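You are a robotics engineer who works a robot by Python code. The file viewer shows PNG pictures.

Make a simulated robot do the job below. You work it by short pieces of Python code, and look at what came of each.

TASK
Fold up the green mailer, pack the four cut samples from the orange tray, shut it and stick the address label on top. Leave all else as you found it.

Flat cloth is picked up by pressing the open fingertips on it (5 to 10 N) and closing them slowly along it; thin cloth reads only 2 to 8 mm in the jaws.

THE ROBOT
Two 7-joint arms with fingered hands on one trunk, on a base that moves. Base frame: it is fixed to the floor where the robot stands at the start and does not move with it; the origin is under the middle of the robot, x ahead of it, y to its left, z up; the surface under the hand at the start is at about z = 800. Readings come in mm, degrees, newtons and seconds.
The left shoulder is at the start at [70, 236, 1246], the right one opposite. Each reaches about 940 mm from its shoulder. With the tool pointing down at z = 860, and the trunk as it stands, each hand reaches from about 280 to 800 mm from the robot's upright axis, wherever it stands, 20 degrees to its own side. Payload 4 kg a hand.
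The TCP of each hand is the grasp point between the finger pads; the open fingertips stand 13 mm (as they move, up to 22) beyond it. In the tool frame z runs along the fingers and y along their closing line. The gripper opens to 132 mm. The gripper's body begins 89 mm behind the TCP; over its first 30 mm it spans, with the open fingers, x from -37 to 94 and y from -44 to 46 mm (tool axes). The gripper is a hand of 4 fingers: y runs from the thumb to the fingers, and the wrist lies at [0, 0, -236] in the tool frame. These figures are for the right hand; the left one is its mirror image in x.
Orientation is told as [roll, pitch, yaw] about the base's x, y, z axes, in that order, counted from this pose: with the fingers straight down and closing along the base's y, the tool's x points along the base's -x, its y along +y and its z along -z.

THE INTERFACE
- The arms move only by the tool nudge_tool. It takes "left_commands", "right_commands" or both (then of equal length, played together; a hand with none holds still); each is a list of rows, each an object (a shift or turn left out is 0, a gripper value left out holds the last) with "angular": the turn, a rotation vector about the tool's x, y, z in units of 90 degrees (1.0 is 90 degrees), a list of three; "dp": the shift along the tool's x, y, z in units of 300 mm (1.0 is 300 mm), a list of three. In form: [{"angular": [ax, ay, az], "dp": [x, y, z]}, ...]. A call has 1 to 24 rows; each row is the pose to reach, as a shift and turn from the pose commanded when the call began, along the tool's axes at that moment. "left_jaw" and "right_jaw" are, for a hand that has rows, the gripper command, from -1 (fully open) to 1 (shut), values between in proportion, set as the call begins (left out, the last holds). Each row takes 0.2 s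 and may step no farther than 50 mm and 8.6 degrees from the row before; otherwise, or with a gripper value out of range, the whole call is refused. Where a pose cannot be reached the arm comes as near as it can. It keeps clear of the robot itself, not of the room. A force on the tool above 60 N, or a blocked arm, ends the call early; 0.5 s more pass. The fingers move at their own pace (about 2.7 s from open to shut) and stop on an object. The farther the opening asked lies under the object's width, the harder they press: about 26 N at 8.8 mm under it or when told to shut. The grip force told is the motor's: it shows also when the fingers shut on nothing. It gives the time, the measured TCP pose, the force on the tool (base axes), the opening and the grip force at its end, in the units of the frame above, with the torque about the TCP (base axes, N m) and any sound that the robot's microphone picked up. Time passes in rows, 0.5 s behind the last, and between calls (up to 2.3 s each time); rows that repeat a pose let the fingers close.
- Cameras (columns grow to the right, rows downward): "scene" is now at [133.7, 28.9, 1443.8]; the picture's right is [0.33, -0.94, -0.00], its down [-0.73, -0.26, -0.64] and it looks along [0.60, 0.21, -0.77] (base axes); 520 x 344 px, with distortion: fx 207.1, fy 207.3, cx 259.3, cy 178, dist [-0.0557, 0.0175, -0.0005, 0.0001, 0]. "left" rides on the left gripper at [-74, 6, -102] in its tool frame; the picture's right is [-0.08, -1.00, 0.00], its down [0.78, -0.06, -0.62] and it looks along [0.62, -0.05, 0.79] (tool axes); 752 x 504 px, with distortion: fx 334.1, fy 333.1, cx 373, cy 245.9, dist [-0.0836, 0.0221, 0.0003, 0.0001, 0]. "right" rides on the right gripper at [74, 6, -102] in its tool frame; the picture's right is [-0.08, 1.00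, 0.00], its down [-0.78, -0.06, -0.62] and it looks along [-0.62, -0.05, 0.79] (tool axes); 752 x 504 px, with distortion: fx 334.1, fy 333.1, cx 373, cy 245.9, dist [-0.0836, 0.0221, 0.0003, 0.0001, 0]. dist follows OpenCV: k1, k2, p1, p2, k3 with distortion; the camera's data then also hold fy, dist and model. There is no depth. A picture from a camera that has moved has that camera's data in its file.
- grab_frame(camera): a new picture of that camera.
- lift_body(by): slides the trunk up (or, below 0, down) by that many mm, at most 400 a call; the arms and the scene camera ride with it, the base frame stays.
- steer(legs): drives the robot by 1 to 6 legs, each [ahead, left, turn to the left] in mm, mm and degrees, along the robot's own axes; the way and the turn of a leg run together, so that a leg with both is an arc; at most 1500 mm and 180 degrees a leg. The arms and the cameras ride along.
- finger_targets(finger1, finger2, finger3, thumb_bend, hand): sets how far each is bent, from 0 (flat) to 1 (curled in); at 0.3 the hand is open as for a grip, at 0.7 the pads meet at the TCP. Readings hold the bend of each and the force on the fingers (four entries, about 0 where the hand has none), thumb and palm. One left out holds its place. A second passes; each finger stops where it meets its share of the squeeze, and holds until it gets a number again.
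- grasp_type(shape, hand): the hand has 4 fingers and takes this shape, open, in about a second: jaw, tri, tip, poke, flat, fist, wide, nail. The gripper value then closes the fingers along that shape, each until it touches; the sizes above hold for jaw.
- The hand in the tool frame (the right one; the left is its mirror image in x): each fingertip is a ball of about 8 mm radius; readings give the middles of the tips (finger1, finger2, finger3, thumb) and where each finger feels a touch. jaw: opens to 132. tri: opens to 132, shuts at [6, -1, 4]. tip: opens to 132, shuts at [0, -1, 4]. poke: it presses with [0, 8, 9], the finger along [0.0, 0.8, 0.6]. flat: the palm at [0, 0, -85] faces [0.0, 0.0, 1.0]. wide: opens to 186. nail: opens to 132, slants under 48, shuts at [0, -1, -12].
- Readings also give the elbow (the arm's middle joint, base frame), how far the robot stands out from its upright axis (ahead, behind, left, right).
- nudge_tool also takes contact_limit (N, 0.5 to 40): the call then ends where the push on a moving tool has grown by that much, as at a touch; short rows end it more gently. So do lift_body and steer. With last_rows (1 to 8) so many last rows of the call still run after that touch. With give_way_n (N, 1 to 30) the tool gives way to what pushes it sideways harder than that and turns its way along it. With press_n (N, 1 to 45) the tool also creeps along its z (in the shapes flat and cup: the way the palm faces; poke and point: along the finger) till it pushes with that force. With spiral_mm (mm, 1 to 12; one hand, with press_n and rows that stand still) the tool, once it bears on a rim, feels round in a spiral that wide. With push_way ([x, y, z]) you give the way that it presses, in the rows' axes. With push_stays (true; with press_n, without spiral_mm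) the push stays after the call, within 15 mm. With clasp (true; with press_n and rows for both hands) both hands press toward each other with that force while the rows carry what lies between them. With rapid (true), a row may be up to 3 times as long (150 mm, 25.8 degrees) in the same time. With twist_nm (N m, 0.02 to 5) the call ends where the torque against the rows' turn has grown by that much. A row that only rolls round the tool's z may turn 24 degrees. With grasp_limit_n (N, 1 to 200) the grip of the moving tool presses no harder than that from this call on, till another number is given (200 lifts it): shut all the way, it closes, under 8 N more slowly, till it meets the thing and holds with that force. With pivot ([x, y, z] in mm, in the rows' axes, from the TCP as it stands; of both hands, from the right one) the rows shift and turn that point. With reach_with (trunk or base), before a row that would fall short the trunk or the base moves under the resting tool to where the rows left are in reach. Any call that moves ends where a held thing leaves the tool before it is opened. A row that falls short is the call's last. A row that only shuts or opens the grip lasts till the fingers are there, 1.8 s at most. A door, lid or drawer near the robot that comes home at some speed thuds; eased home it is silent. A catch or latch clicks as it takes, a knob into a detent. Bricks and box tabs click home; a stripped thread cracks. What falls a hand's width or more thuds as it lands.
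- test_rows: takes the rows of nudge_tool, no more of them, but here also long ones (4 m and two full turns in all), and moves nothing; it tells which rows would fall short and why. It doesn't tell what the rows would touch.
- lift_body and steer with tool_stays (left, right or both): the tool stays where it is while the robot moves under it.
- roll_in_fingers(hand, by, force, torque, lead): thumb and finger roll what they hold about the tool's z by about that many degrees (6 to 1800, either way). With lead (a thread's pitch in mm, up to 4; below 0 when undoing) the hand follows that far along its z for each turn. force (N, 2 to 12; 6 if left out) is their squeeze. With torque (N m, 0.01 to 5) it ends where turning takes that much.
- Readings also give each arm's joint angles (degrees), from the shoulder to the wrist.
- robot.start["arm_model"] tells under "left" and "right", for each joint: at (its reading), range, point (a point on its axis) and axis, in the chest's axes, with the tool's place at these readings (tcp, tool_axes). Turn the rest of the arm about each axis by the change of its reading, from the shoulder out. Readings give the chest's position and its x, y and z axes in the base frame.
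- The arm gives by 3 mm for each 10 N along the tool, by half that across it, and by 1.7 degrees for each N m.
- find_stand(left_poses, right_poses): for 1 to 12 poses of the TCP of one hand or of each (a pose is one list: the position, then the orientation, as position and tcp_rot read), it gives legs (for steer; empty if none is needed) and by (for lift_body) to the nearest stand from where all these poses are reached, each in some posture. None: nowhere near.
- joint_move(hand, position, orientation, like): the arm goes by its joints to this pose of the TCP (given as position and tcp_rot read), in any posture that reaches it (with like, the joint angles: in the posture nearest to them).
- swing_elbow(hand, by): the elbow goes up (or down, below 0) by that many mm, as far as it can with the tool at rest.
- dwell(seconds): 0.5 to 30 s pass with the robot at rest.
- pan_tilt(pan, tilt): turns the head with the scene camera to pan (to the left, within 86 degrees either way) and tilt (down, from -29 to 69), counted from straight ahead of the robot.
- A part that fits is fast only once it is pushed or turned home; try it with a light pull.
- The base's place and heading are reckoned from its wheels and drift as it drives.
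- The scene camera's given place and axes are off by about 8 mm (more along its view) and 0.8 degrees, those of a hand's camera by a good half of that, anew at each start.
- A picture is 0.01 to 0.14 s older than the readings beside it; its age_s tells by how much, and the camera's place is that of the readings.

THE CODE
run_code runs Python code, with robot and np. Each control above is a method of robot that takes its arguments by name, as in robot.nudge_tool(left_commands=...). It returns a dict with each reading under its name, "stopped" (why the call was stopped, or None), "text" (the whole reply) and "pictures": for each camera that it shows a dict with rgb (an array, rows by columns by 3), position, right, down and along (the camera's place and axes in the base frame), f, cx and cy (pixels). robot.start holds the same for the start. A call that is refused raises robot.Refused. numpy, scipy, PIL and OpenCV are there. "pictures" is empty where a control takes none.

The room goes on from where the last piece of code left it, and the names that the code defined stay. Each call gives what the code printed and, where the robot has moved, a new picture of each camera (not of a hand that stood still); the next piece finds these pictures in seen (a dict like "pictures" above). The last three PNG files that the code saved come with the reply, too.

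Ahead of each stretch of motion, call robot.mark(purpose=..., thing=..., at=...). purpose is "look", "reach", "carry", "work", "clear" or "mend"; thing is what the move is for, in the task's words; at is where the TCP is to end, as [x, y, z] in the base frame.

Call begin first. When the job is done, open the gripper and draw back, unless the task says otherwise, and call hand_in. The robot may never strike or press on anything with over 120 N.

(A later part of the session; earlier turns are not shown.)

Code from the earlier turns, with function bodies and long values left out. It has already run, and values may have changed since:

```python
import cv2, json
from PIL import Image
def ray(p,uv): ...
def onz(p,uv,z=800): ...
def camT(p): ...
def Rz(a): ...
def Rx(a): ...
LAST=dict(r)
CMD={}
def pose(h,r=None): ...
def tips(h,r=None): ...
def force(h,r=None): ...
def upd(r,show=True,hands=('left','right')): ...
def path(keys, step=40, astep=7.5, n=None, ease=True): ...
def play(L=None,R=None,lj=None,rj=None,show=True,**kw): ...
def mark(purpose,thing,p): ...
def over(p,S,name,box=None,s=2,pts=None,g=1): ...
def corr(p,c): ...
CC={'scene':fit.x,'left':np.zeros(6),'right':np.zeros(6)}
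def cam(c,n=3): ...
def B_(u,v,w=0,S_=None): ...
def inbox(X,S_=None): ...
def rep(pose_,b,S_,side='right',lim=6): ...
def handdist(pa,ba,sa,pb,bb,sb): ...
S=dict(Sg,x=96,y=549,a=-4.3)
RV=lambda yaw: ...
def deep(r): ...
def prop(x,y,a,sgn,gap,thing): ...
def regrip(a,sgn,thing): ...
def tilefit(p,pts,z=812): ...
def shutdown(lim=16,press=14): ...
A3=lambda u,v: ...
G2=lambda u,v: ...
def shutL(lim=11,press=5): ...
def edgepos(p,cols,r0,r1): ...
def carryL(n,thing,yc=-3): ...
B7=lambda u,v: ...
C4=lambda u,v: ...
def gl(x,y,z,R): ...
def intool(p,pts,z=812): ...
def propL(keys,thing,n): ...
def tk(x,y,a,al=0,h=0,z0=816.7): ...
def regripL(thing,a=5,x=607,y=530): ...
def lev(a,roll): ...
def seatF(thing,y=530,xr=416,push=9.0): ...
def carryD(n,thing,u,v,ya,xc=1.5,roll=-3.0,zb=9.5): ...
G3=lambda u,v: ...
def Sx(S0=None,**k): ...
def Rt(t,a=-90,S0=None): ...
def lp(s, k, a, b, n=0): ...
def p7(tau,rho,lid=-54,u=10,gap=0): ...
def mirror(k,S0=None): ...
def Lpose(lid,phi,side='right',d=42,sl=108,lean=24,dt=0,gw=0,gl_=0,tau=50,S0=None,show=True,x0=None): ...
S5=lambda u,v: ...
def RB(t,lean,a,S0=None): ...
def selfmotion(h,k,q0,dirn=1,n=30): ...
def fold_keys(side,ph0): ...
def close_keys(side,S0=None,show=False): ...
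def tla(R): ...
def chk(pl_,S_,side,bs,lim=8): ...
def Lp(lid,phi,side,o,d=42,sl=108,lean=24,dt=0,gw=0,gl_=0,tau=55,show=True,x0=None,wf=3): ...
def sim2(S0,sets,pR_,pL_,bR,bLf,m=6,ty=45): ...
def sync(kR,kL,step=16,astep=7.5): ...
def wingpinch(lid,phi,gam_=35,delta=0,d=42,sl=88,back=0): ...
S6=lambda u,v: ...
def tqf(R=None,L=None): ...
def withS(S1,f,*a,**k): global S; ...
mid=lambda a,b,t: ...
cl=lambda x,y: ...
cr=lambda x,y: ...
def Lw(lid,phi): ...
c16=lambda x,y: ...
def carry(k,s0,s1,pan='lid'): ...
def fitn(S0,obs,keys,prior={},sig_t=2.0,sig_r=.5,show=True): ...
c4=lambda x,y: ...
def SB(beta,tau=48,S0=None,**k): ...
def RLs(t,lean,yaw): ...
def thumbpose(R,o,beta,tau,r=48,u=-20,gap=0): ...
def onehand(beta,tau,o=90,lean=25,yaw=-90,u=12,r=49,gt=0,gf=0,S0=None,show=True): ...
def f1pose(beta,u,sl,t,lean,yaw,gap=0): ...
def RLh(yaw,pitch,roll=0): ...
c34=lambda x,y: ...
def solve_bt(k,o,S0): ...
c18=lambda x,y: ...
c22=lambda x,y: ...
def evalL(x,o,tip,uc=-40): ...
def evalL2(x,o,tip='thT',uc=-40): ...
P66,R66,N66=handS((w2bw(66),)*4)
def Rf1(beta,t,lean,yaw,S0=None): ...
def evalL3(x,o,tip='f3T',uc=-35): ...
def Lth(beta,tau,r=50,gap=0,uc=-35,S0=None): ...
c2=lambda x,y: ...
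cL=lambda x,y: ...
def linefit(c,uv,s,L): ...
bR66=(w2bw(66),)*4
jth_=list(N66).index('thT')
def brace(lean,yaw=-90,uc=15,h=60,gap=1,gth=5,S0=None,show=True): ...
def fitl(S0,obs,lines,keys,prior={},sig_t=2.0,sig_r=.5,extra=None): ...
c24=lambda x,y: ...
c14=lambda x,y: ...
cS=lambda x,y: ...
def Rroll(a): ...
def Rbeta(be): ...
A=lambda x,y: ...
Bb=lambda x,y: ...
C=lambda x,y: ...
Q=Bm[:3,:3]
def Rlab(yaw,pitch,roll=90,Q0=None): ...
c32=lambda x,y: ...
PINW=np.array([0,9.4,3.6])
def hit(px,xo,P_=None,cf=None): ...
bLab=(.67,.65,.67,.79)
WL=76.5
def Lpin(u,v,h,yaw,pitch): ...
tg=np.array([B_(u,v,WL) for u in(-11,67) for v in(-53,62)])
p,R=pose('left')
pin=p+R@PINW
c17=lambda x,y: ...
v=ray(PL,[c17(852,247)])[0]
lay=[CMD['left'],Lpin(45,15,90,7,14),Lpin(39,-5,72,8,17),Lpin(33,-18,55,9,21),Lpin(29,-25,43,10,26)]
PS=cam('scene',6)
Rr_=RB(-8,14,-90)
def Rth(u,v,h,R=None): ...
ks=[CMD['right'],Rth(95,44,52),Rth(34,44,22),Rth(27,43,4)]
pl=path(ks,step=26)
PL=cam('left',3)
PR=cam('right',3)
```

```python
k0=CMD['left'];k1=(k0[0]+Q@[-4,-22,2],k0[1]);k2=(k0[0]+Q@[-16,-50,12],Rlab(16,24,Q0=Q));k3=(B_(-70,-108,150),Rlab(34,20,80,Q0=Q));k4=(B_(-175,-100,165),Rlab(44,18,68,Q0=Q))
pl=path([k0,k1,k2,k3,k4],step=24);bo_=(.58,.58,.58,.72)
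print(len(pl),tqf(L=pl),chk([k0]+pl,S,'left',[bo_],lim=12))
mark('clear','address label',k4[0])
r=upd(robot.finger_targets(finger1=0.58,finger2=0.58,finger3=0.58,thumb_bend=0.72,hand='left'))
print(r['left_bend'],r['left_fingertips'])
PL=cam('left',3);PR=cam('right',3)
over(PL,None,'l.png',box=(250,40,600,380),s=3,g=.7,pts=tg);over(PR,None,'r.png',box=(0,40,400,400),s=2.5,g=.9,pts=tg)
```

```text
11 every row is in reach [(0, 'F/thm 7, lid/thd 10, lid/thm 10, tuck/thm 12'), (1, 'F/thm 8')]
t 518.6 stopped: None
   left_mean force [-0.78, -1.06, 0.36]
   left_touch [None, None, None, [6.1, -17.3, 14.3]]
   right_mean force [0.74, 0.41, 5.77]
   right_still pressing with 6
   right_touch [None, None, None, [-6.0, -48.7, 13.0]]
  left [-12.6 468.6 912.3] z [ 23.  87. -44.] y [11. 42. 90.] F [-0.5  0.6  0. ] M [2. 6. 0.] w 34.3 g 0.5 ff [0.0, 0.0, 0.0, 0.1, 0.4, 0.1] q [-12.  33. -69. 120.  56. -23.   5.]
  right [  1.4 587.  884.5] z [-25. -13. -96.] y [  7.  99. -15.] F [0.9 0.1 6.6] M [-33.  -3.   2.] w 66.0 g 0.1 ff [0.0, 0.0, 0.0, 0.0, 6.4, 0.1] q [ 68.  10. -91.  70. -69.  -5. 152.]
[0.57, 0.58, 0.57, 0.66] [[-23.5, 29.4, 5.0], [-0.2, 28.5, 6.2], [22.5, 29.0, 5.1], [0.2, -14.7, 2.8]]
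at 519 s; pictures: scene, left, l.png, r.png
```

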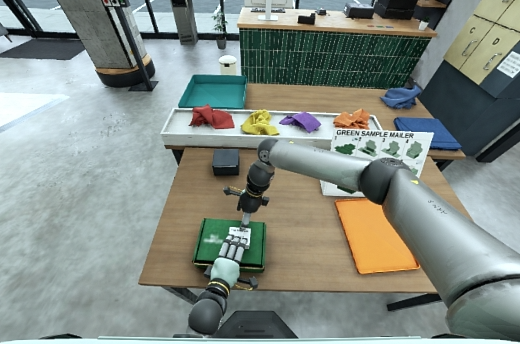

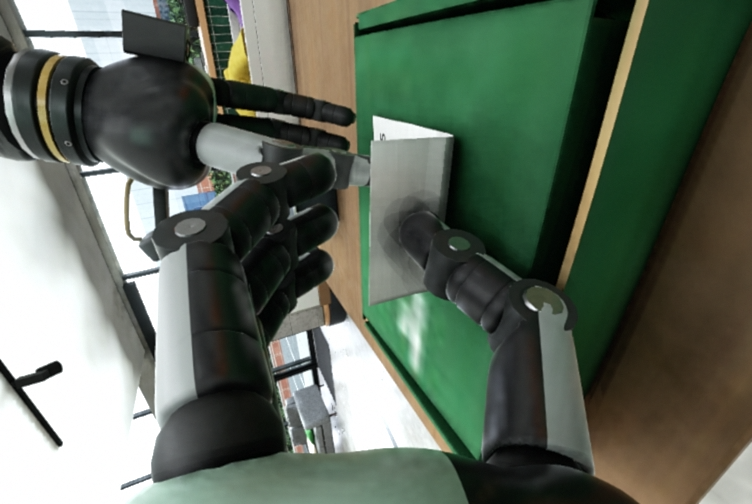

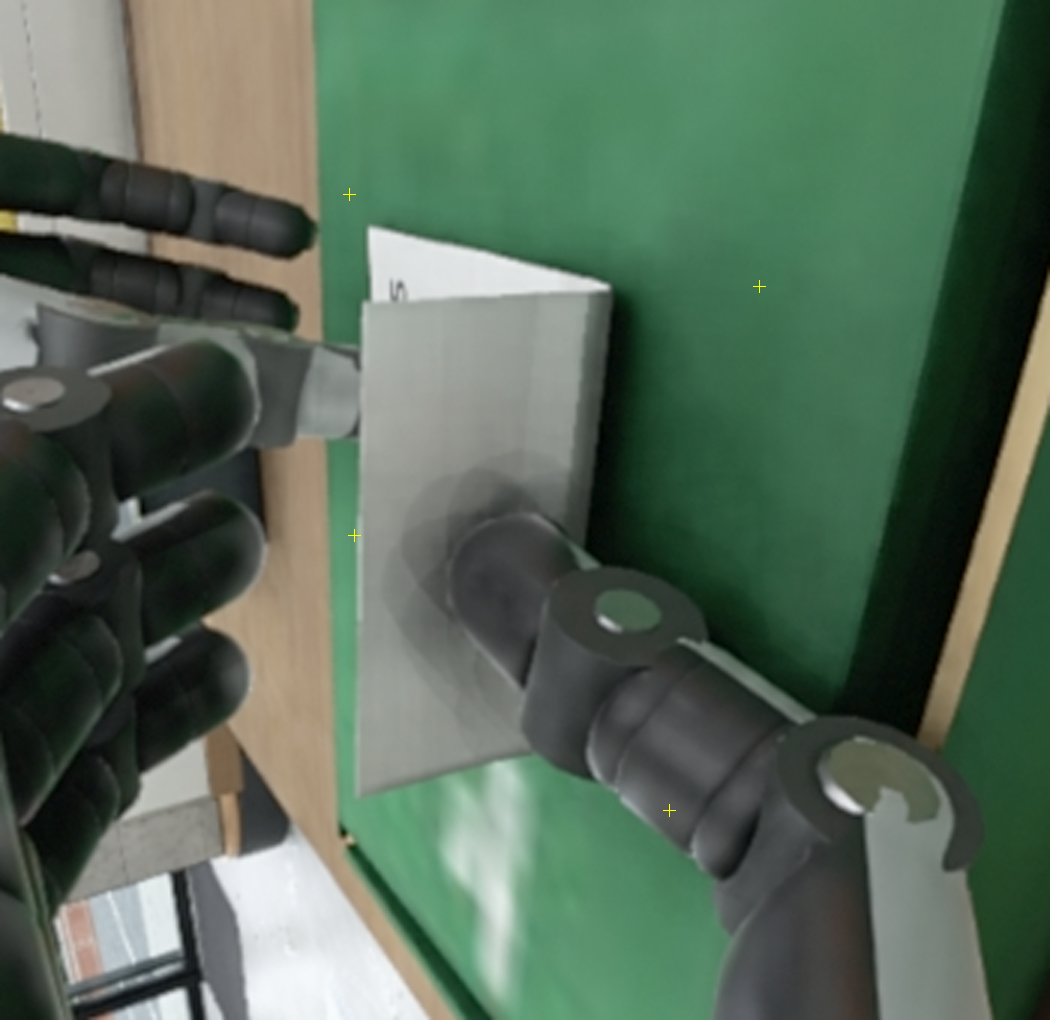

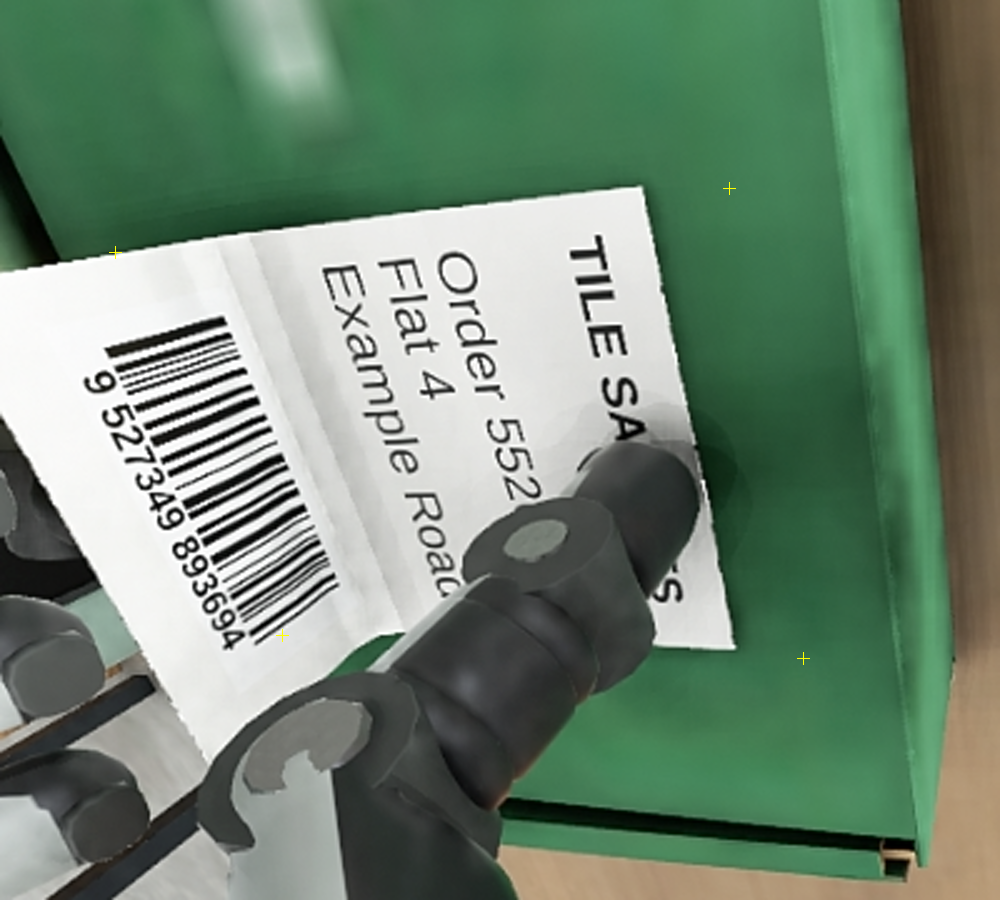

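```python
k0=CMD['left'];k1=(k0[0]+Q@[-4,-22,6],k0[1]);k2=(k0[0]+Q@[-16,-50,16],Rlab(16,24,Q0=Q))
pl=path([k0,k1,k2,k3,k4],step=24);print(chk([k0]+pl,S,'left',[(.57,.58,.57,.66)],lim=10))
r=play(L=pl)
PL=cam('left',3);PR=cam('right',3);PS=cam('scene',6)
over(PL,None,'l.png',s=1.6,g=.7,pts=tg);over(PR,None,'r.png',box=(0,40,400,400),s=2.5,g=.9,pts=tg);over(PS,None,'s.png',box=(170,195,310,300),s=7,pts=tg)
```

```text
[(0, 'F/thm 5, lid/thd 4, lid/thm 5, tuck/thm 7'), (1, 'F/thd 10, F/thm 6, lid/thd 10')]
t 521.5 stopped: None
   right_still pressing with 6
   right_touch [None, None, None, [-5.2, -47.4, 13.3]]
   left joints allow a turn about the tool's z of [230.0, -100.0]
  left [-218.5  417.5  967.2] z [ 71.  63. -31.] y [-3. 47. 88.] F [ 0.5 -1.   0.2] M [ 2. -0.  0.] w 34.1 g 0.0 ff [0.1, 0.0, 0.0, 0.1, 0.0, 0.0] q [-12.  88. -68. 118.  37.  24.  66.]
  right [  1.1 586.6 884.2] z [-25. -13. -96.] y [  6.  99. -15.] F [0.1 0.2 5.9] M [-29.   2.   0.] w 65.4 g 0.0 ff [0.0, 0.0, 0.0, 0.1, 6.1, 0.0] q [ 68.  10. -91.  71. -69.  -5. 152.]
at 521 s; pictures: scene, left, l.png, r.png, s.png
```

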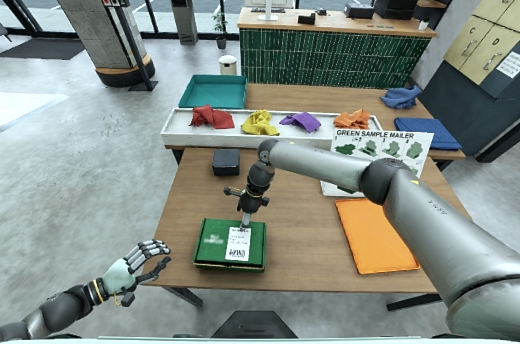

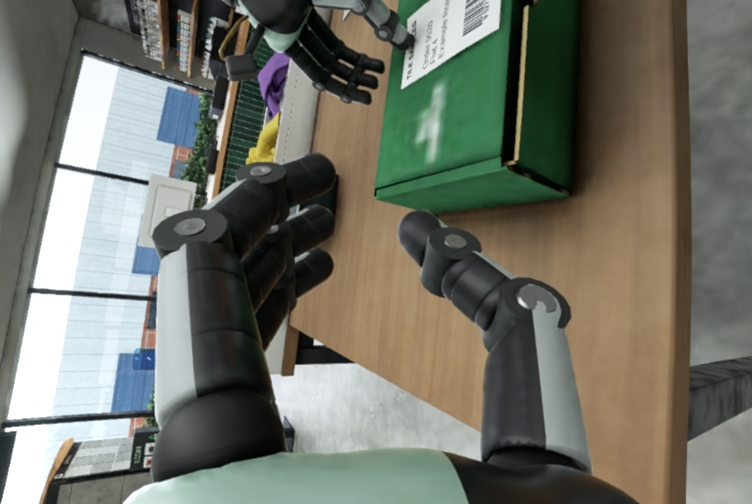

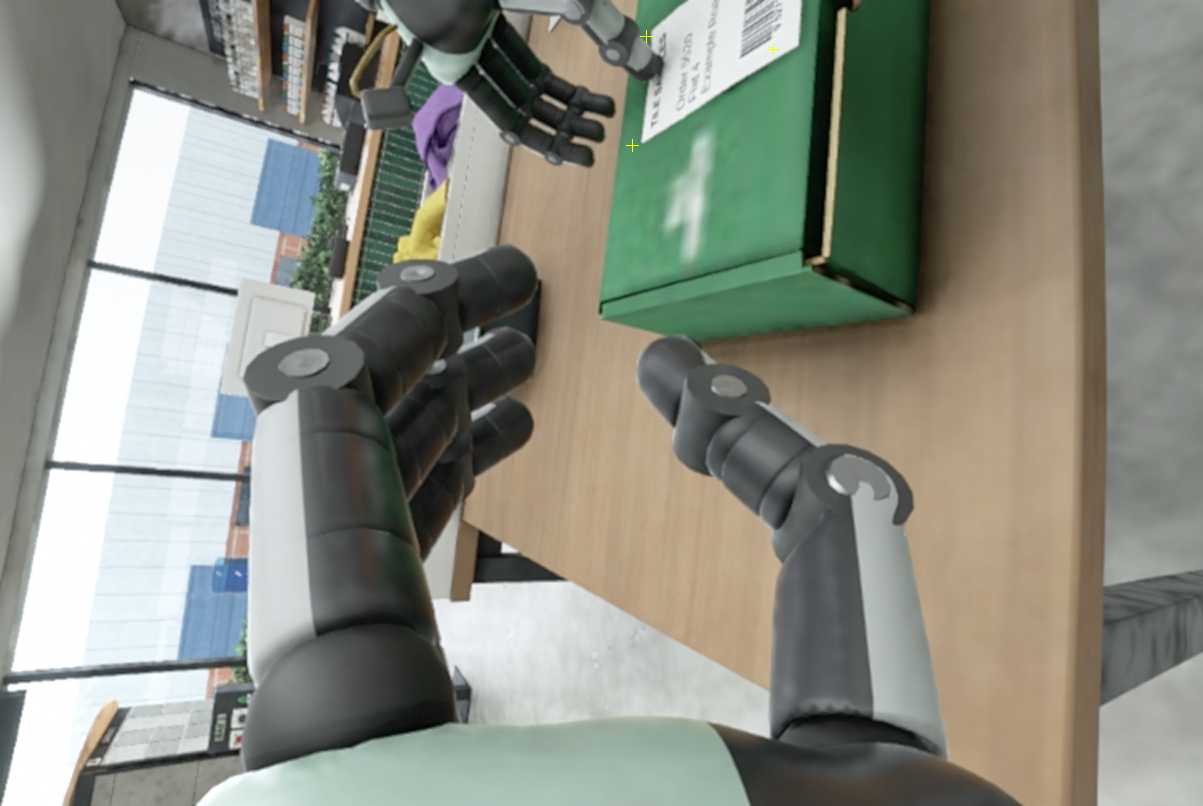

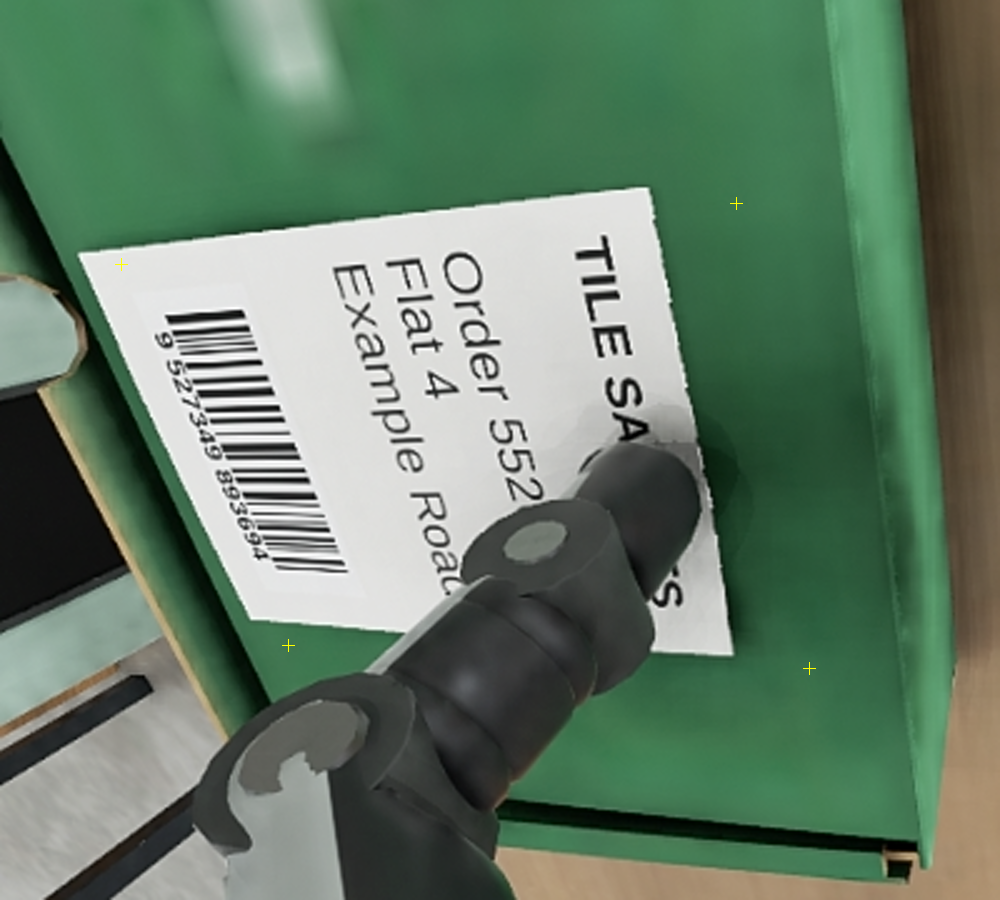

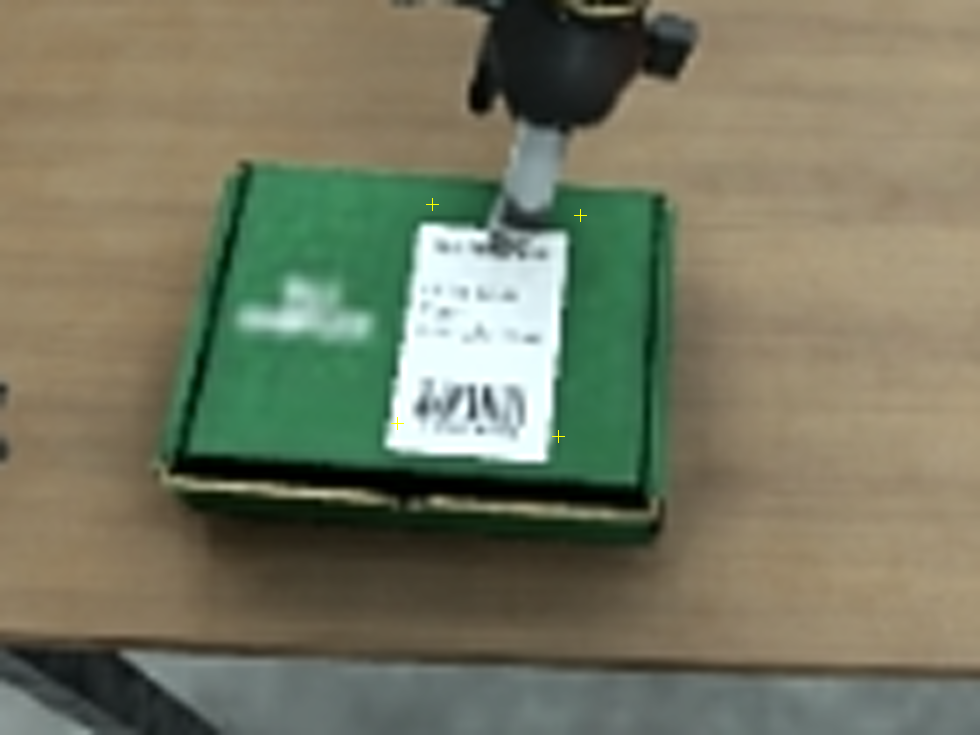

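```python
c25=lambda x,y:np.array([(x+.5)/2.5-.5,40+(y+.5)/2.5-.5])
zl=B_(0,0,0)[2]
for px,w in (((79,253),72),((650,187),76),((734,655),76),((252,618),72)): print(inbox(onz(PR,[c25(*px)],zl+w)[0]).round(1))
print('lid front edge',inbox(onz(PR,[c25(0,135),c25(268,700)],zl+71.5)).round(1))
j2=list(N66).index('f2T')
for yw in (0,15,30):
    Rw=Q@Rz(yw)@Rx(-9)@RV(-90)
    def Rf(u,v,h): return (B_(u,v,76+(v-60)*.04+9+h)-Rw@P66[j2],Rw)
    ks=[CMD['right'],(CMD['right'][0]+Q@[-2,-12,16],CMD['right'][1]),Rf(18,46,16),Rf(17,39,3)]
    pa=path(ks,step=22,astep=7);pw=path([Rf(17,39,0),Rf(17,-50,0),Rf(25,-55,0),Rf(33,-50,0),Rf(33,39,0)],step=25)
    print(yw,len(pa),len(pw),tqf(R=pa+pw),rep(Rf(17,-55,0),bR66,S,lim=9))
```

```text
[-13.3 -67.9  72. ]
[-14.2  49.3  76. ]
[65.1 48.1 76. ]
[ 63.7 -66.   72. ]
lid front edge [[-33.5 -73.8  71.5]
 [ 86.4 -73.7  71.5]]
0 6 8 right hand would fall short: row 7, 8, 9, 10, 11, 12, 13 (row 7: joint 5, 7 at its end (1 is at the shoulder); short by 7.0 mm and 0.0 degrees; another posture of the arm reaches the last pose; with reach_with the robot looks for a place from which the rows are in reach) lid/f1T 1, lid/f1d 6, lid/f2T 1, lid/f2d 6, lid/f3T 1, lid/f3d 6
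15 5 8 every row is in reach lid/f1T 1, lid/f1d 6, lid/f2T 1, lid/f2d 6, lid/f3T 0, lid/f3d 5, tuck/f1T 7
30 7 8 every row is in reach lid/f1T 1, lid/f1d 6, lid/f2T 1, lid/f2d 6, lid/f3T 0, lid/f3d 5, tuck/f1T 3
at 521 s; pictures: scene
```

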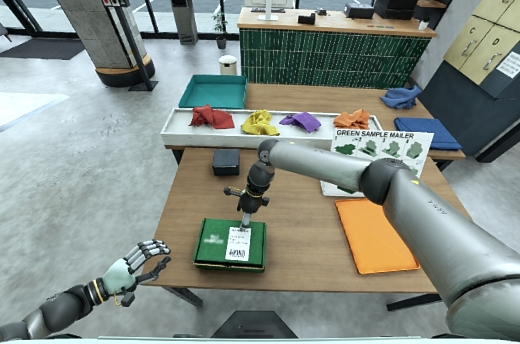

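```python
Rw=Q@Rz(15)@Rx(-9)@RV(-90)
ks=[CMD['right'],(CMD['right'][0]+Q@[-2,-14,18],CMD['right'][1]),Rf(18,46,18),Rf(17,36,2)]
pa=path(ks,step=20,astep=7);print(chk(pa,S,'right',[bR66],lim=4))
pw=[Rf(17,36,2)]*4+path([Rf(17,36,2),Rf(17,-46,2),Rf(25,-53,2),Rf(33,-46,2),Rf(33,36,2)],step=11,ease=False)
print(len(pw),tqf(R=pw))
mark('work','address label',pw[-1][0])
play(R=pa,show=False);print(force('right'),LAST['right_finger forces'])
r=play(R=pw,press_n=8,push_way=list(Rw.T@[0,0,-1.]))
print(inbox(tips('right')).round(1))
PL=cam('left',3);PR=cam('right',3);PS=cam('scene',6)
over(PL,S,'l.png',box=(330,0,630,260),s=3.5,g=.7);over(PS,S,'s.png',box=(170,195,310,300),s=7)
```

```text
[(5, 'lid/f1T 2, lid/f2T 2, lid/f3T 2')]
22 every row is in reach
[-0.8  0.4  4.5] [0.1, 3.1, 2.4, 0.0, 0.0, 0.0]
t 528.0 stopped: None
   right_touch [[21.6, 43.4, 13.9], [-2.1, 42.2, 14.1], [-23.7, 43.7, 13.5], None]
   right joints allow a turn about the tool's z of [10.0, -360.0]
  left [-219.1  418.   966.8] z [ 71.  63. -31.] y [-3. 47. 88.] F [0.1 0.8 0.2] M [0. 0. 1.] w 34.1 g 0.1 ff [0.0, 0.1, 0.0, 0.0, 0.1, 0.1] q [-12.  88. -67. 118.  37.  24.  66.]
  right [  4.5 496.  898.2] z [  3. -14. -99.] y [-19.  97. -14.] F [ 0.1 -2.8  9.6] M [32.  0.  1.] w 66.6 g 0.1 ff [0.5, 4.9, 3.7, 0.1, 0.1, 0.1] q [  73.    2. -101.   83.  -80.   -8.  160.]
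[[  7.5  28.6  86.8]
 [ 29.7  33.7  86.8]
 [ 52.1  40.6  86.8]
 [ 50.4 -46.8 100.6]]
at 528 s; pictures: scene, right, l.png, s.png
```

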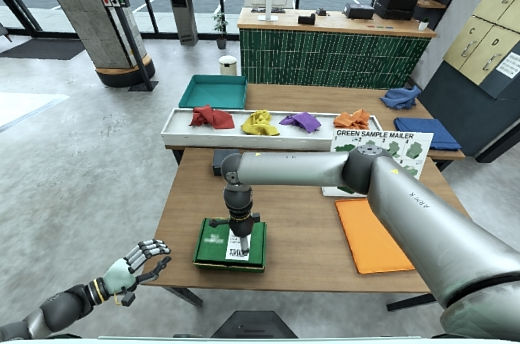

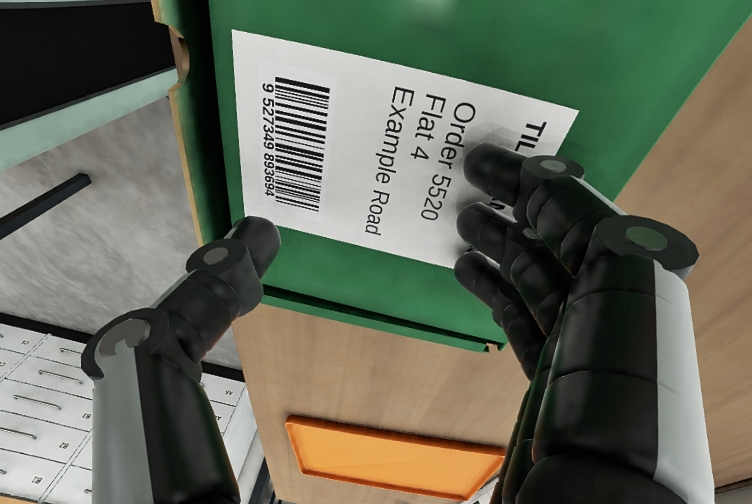

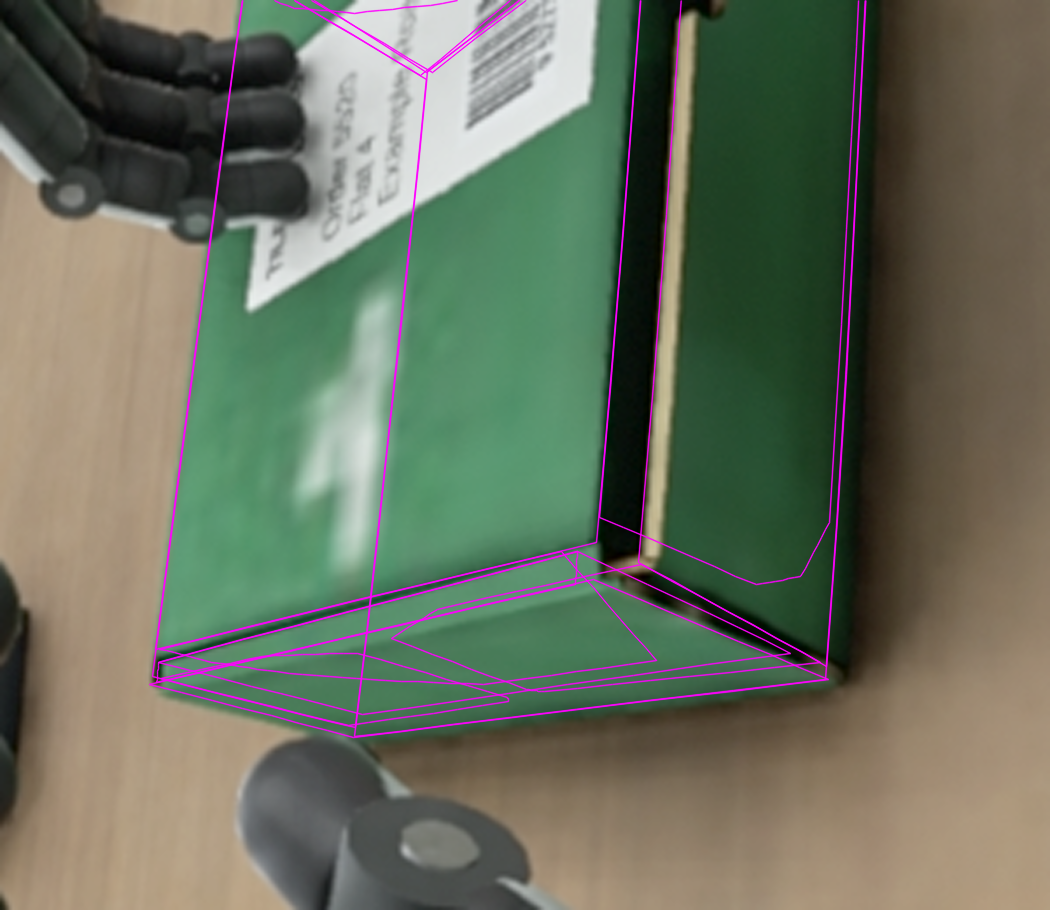

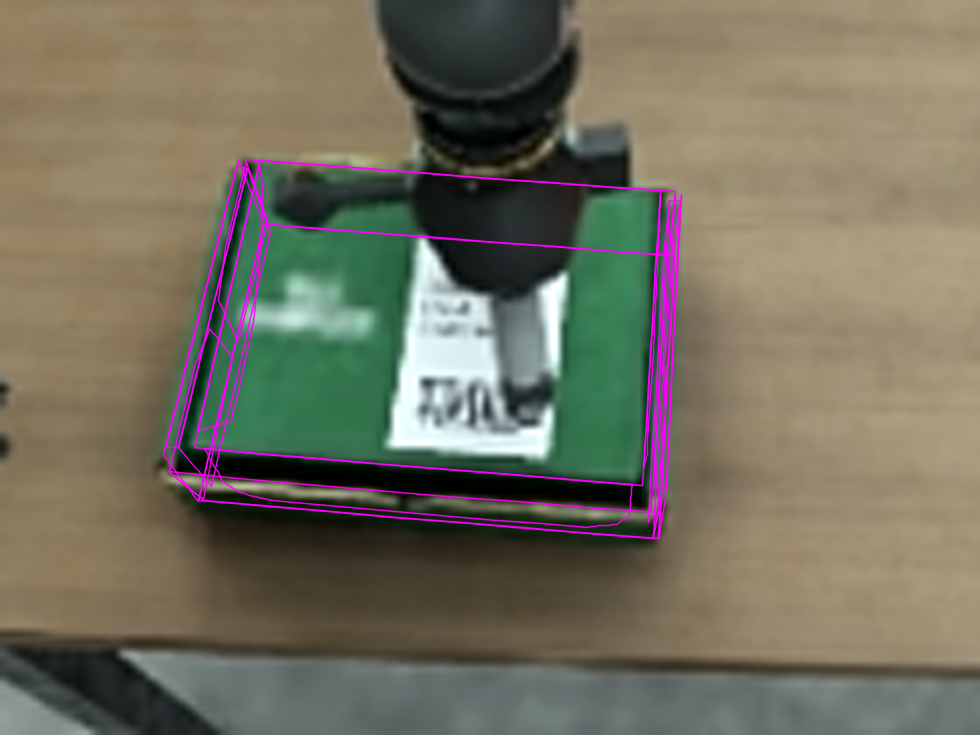

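```python
R0=CMD['right'];L0=CMD['left']
kR=[R0,(R0[0]+Q@[10,0,48],R0[1]),(B_(120,-15,205),RB(8,18,-78)),(B_(215,-40,235),RB(16,28,-76))]
kL=[L0,(L0[0]+[-6,-2,8],L0[1]),(L0[0]+[-25,-8,30],L0[1]),(L0[0]+[-45,-14,52],Rlab(44,20,62,Q0=Q))]
plR,plL=sync(kR,kL,step=28,astep=7);print(len(plR),tqf(plR,plL),chk(plR,S,'right',[(.3,)*4],lim=10),chk(plL,S,'left',[(.3,)*4],lim=15))
mark('clear','green mailer',kR[-1][0])
r=play(L=plL,R=plR,lj=-1,rj=1-2*132/186)
PS=cam('scene',10);PL=cam('left',4)
over(PS,None,'s.png',box=(130,90,470,310),s=4.2);over(PL,None,'l.png',box=(330,0,640,260),s=3.5,g=.7)
Image.fromarray(cv2.resize(robot.start['pictures']['scene']['rgb'],None,fx=2.6,fy=2.6,interpolation=cv2.INTER_CUBIC)).save('s0.png')
```

```text
10 right hand would fall short: row 10 (row 10: joint 4 at its end (1 is at the shoulder); short by 6.0 mm and 1.0 degrees; another posture of the arm reaches the last pose; with reach_with the robot looks for a place from which the rows are in reach) [] []
t 530.9 stopped: None
   right hand out of reach, approached as far as the arm can row 10 (row 10: joint 4 at its end (1 is at the shoulder); short by 7.0 mm and 1.0 degrees)
   left joints allow a turn about the tool's z of [250.0, -90.0]
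   right joints allow a turn about the tool's z of [30.0, -310.0]
  left [-262.5  404.8 1017.7] z [ 71.  62. -34.] y [-8. 55. 83.] F [ 0.5  0.  -0.2] M [1. 2. 0.] w 131.8 g 0.0 ff [0.0, 0.0, 0.0, 0.1, 0.0, 0.1] q [-14. 101. -70. 123.  45.  28.  78.]
  right [ 171.1  454.5 1031. ] z [-44.  26. -86.] y [-15.  92.  36.] F [ 0.7  0.6 -0.3] M [-1.  0.  1.] w 132.0 g 0.0 ff [0.0, 0.1, 0.0, 0.1, 0.0, 0.1] q [ 62.  65. -80. 144. -57. -26. 141.]
at 531 s; pictures: scene, right, left, s.png, l.png, s0.png
```

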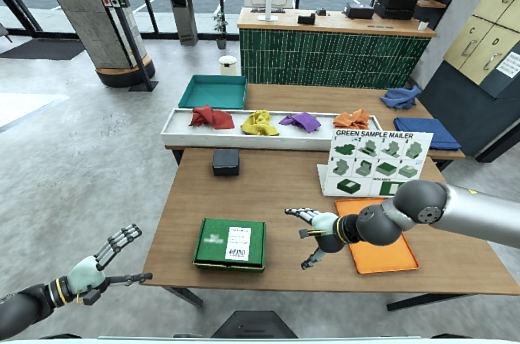

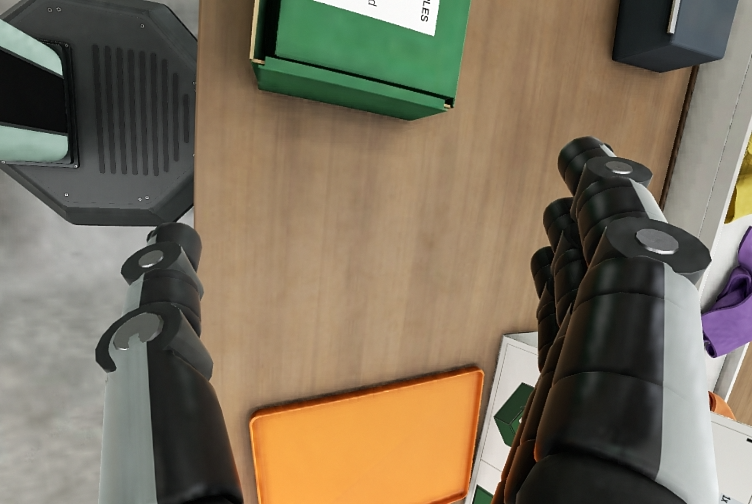

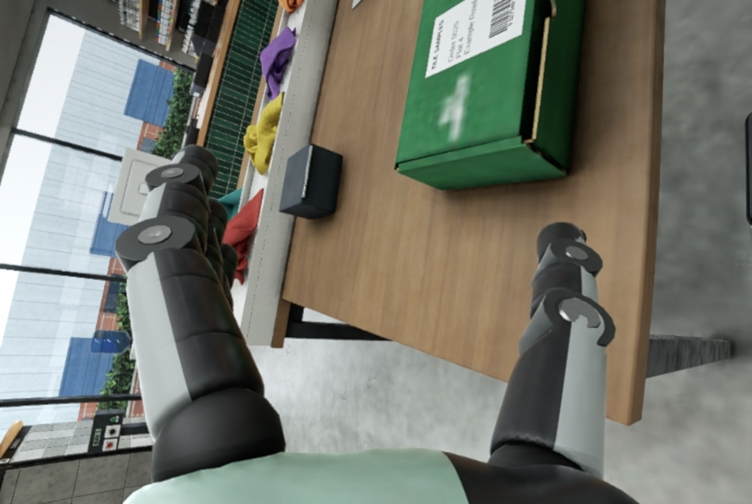

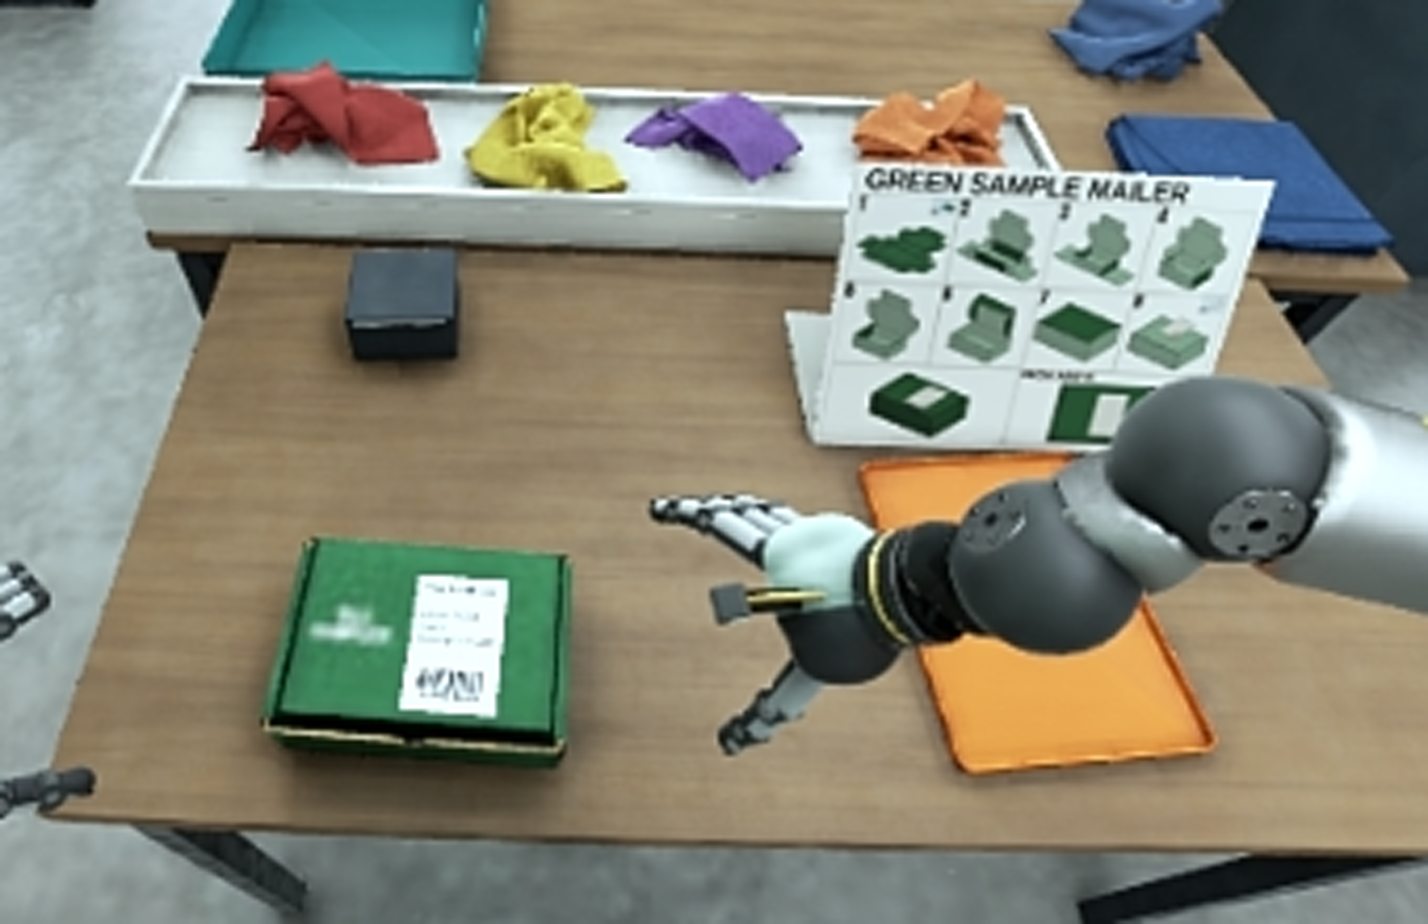

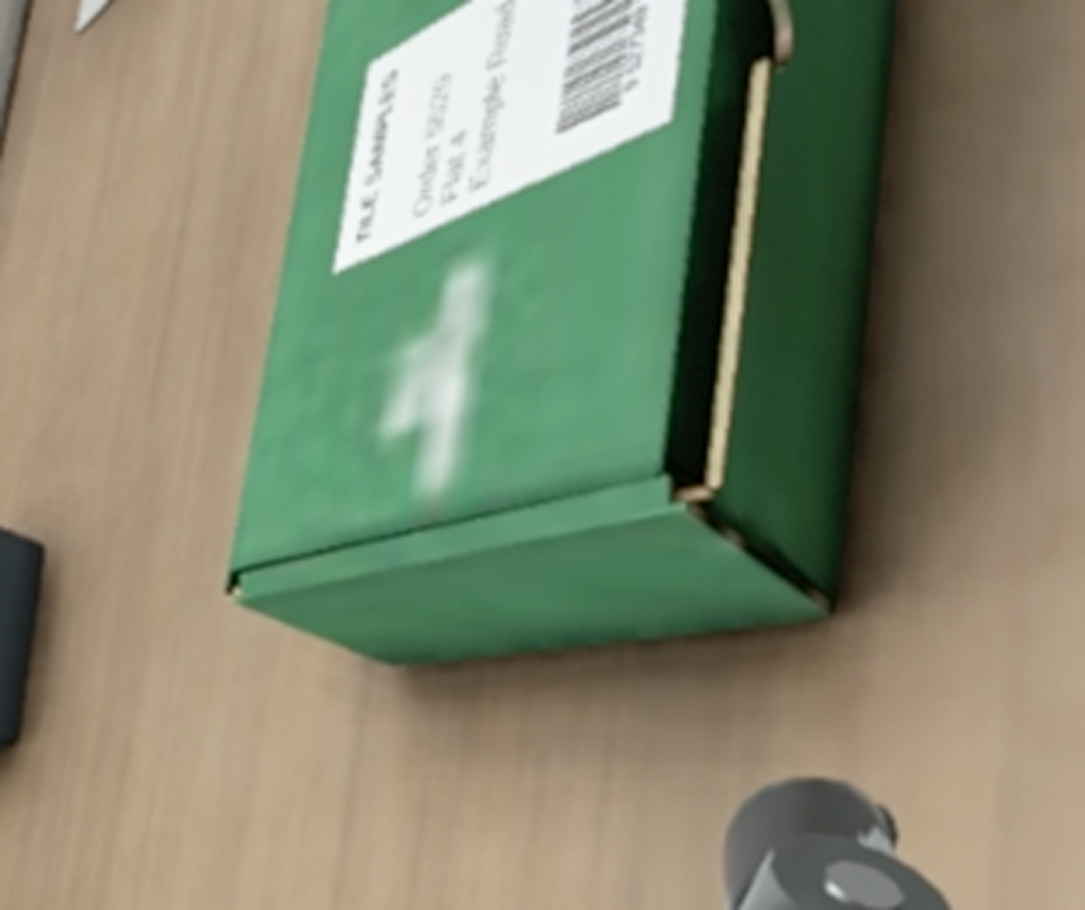

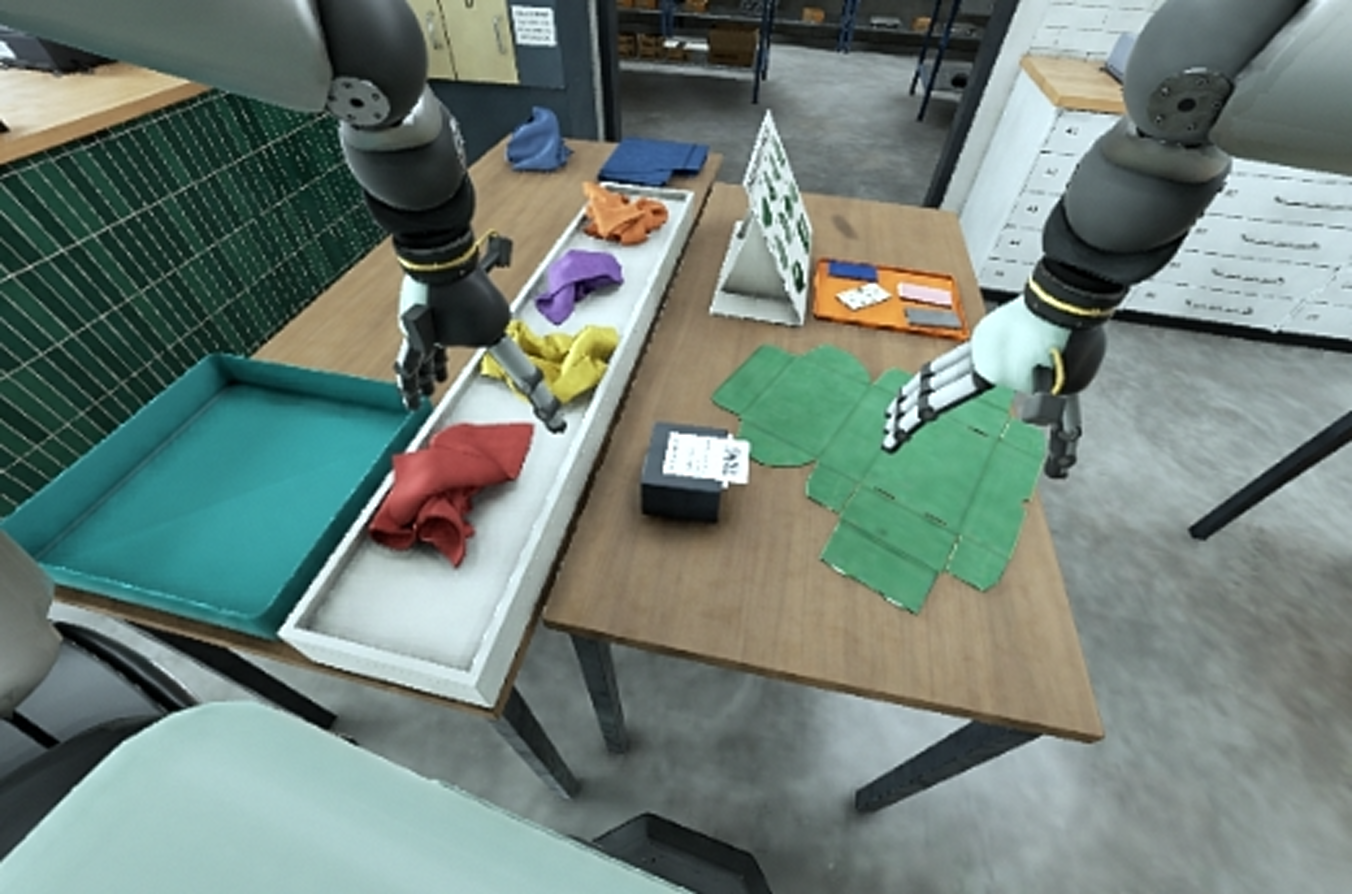

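```python
P0=camT(robot.start['pictures']['scene'])
try: P0=corr(P0,CC['scene'])
except Exception as e: print(e)
c26=lambda x,y:np.array([(x+.5)/2.6-.5,(y+.5)/2.6-.5]);c42=lambda x,y:np.array([130+(x+.5)/4.2-.5,90+(y+.5)/4.2-.5])
def rel(P_,cf,card,back,tray,z0=802):
    a=onz(P_,[cf(*card)],z0)[0];b=onz(P_,[cf(*back)],z0)[0];T=onz(P_,[cf(*t) for t in tray],z0+13)
    return a,b,T
a0,b0,T0=rel(P0,c26,(803,325),(711,313),[(813,314),(969,338),(954,275)])
a1,b1,T1=rel(PS,c42,(812,442),(785,312),[(859,463),(958,772),(1220,746)])
print('start',a0.round(),b0.round(),T0.round().tolist());print('now',a1.round(),b1.round(),T1.round().tolist())
d=(T1-a1)-(T0-a0);print('corner shifts rel. to card',d[:,:2].round().tolist(),'centre',((d[0]+d[2])/2)[:2].round())
over(robot.start['pictures']['scene'],None,'a.png',box=(265,35,385,140),s=8)
```

```text
start [324. 769. 802.] [318. 958. 802.] [[348.0, 753.0, 815.0], [347.0, 443.0, 815.0], [589.0, 442.0, 815.0]]
now [355. 751. 802.] [358. 941. 802.] [[395.0, 716.0, 815.0], [414.0, 407.0, 815.0], [656.0, 426.0, 815.0]]
corner shifts rel. to card [[16.0, -18.0], [35.0, -17.0], [35.0, 2.0]] centre [26. -8.]
at 531 s; pictures: a.png
```

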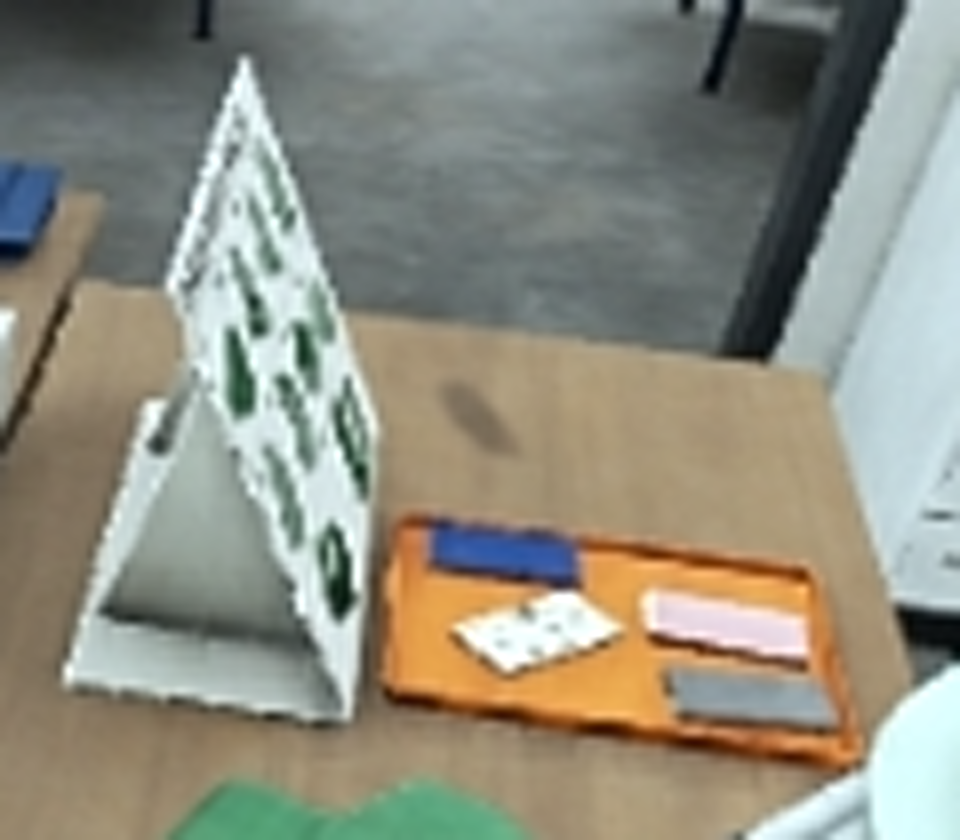

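Request:
hand_in()

```text
Handed in.
```

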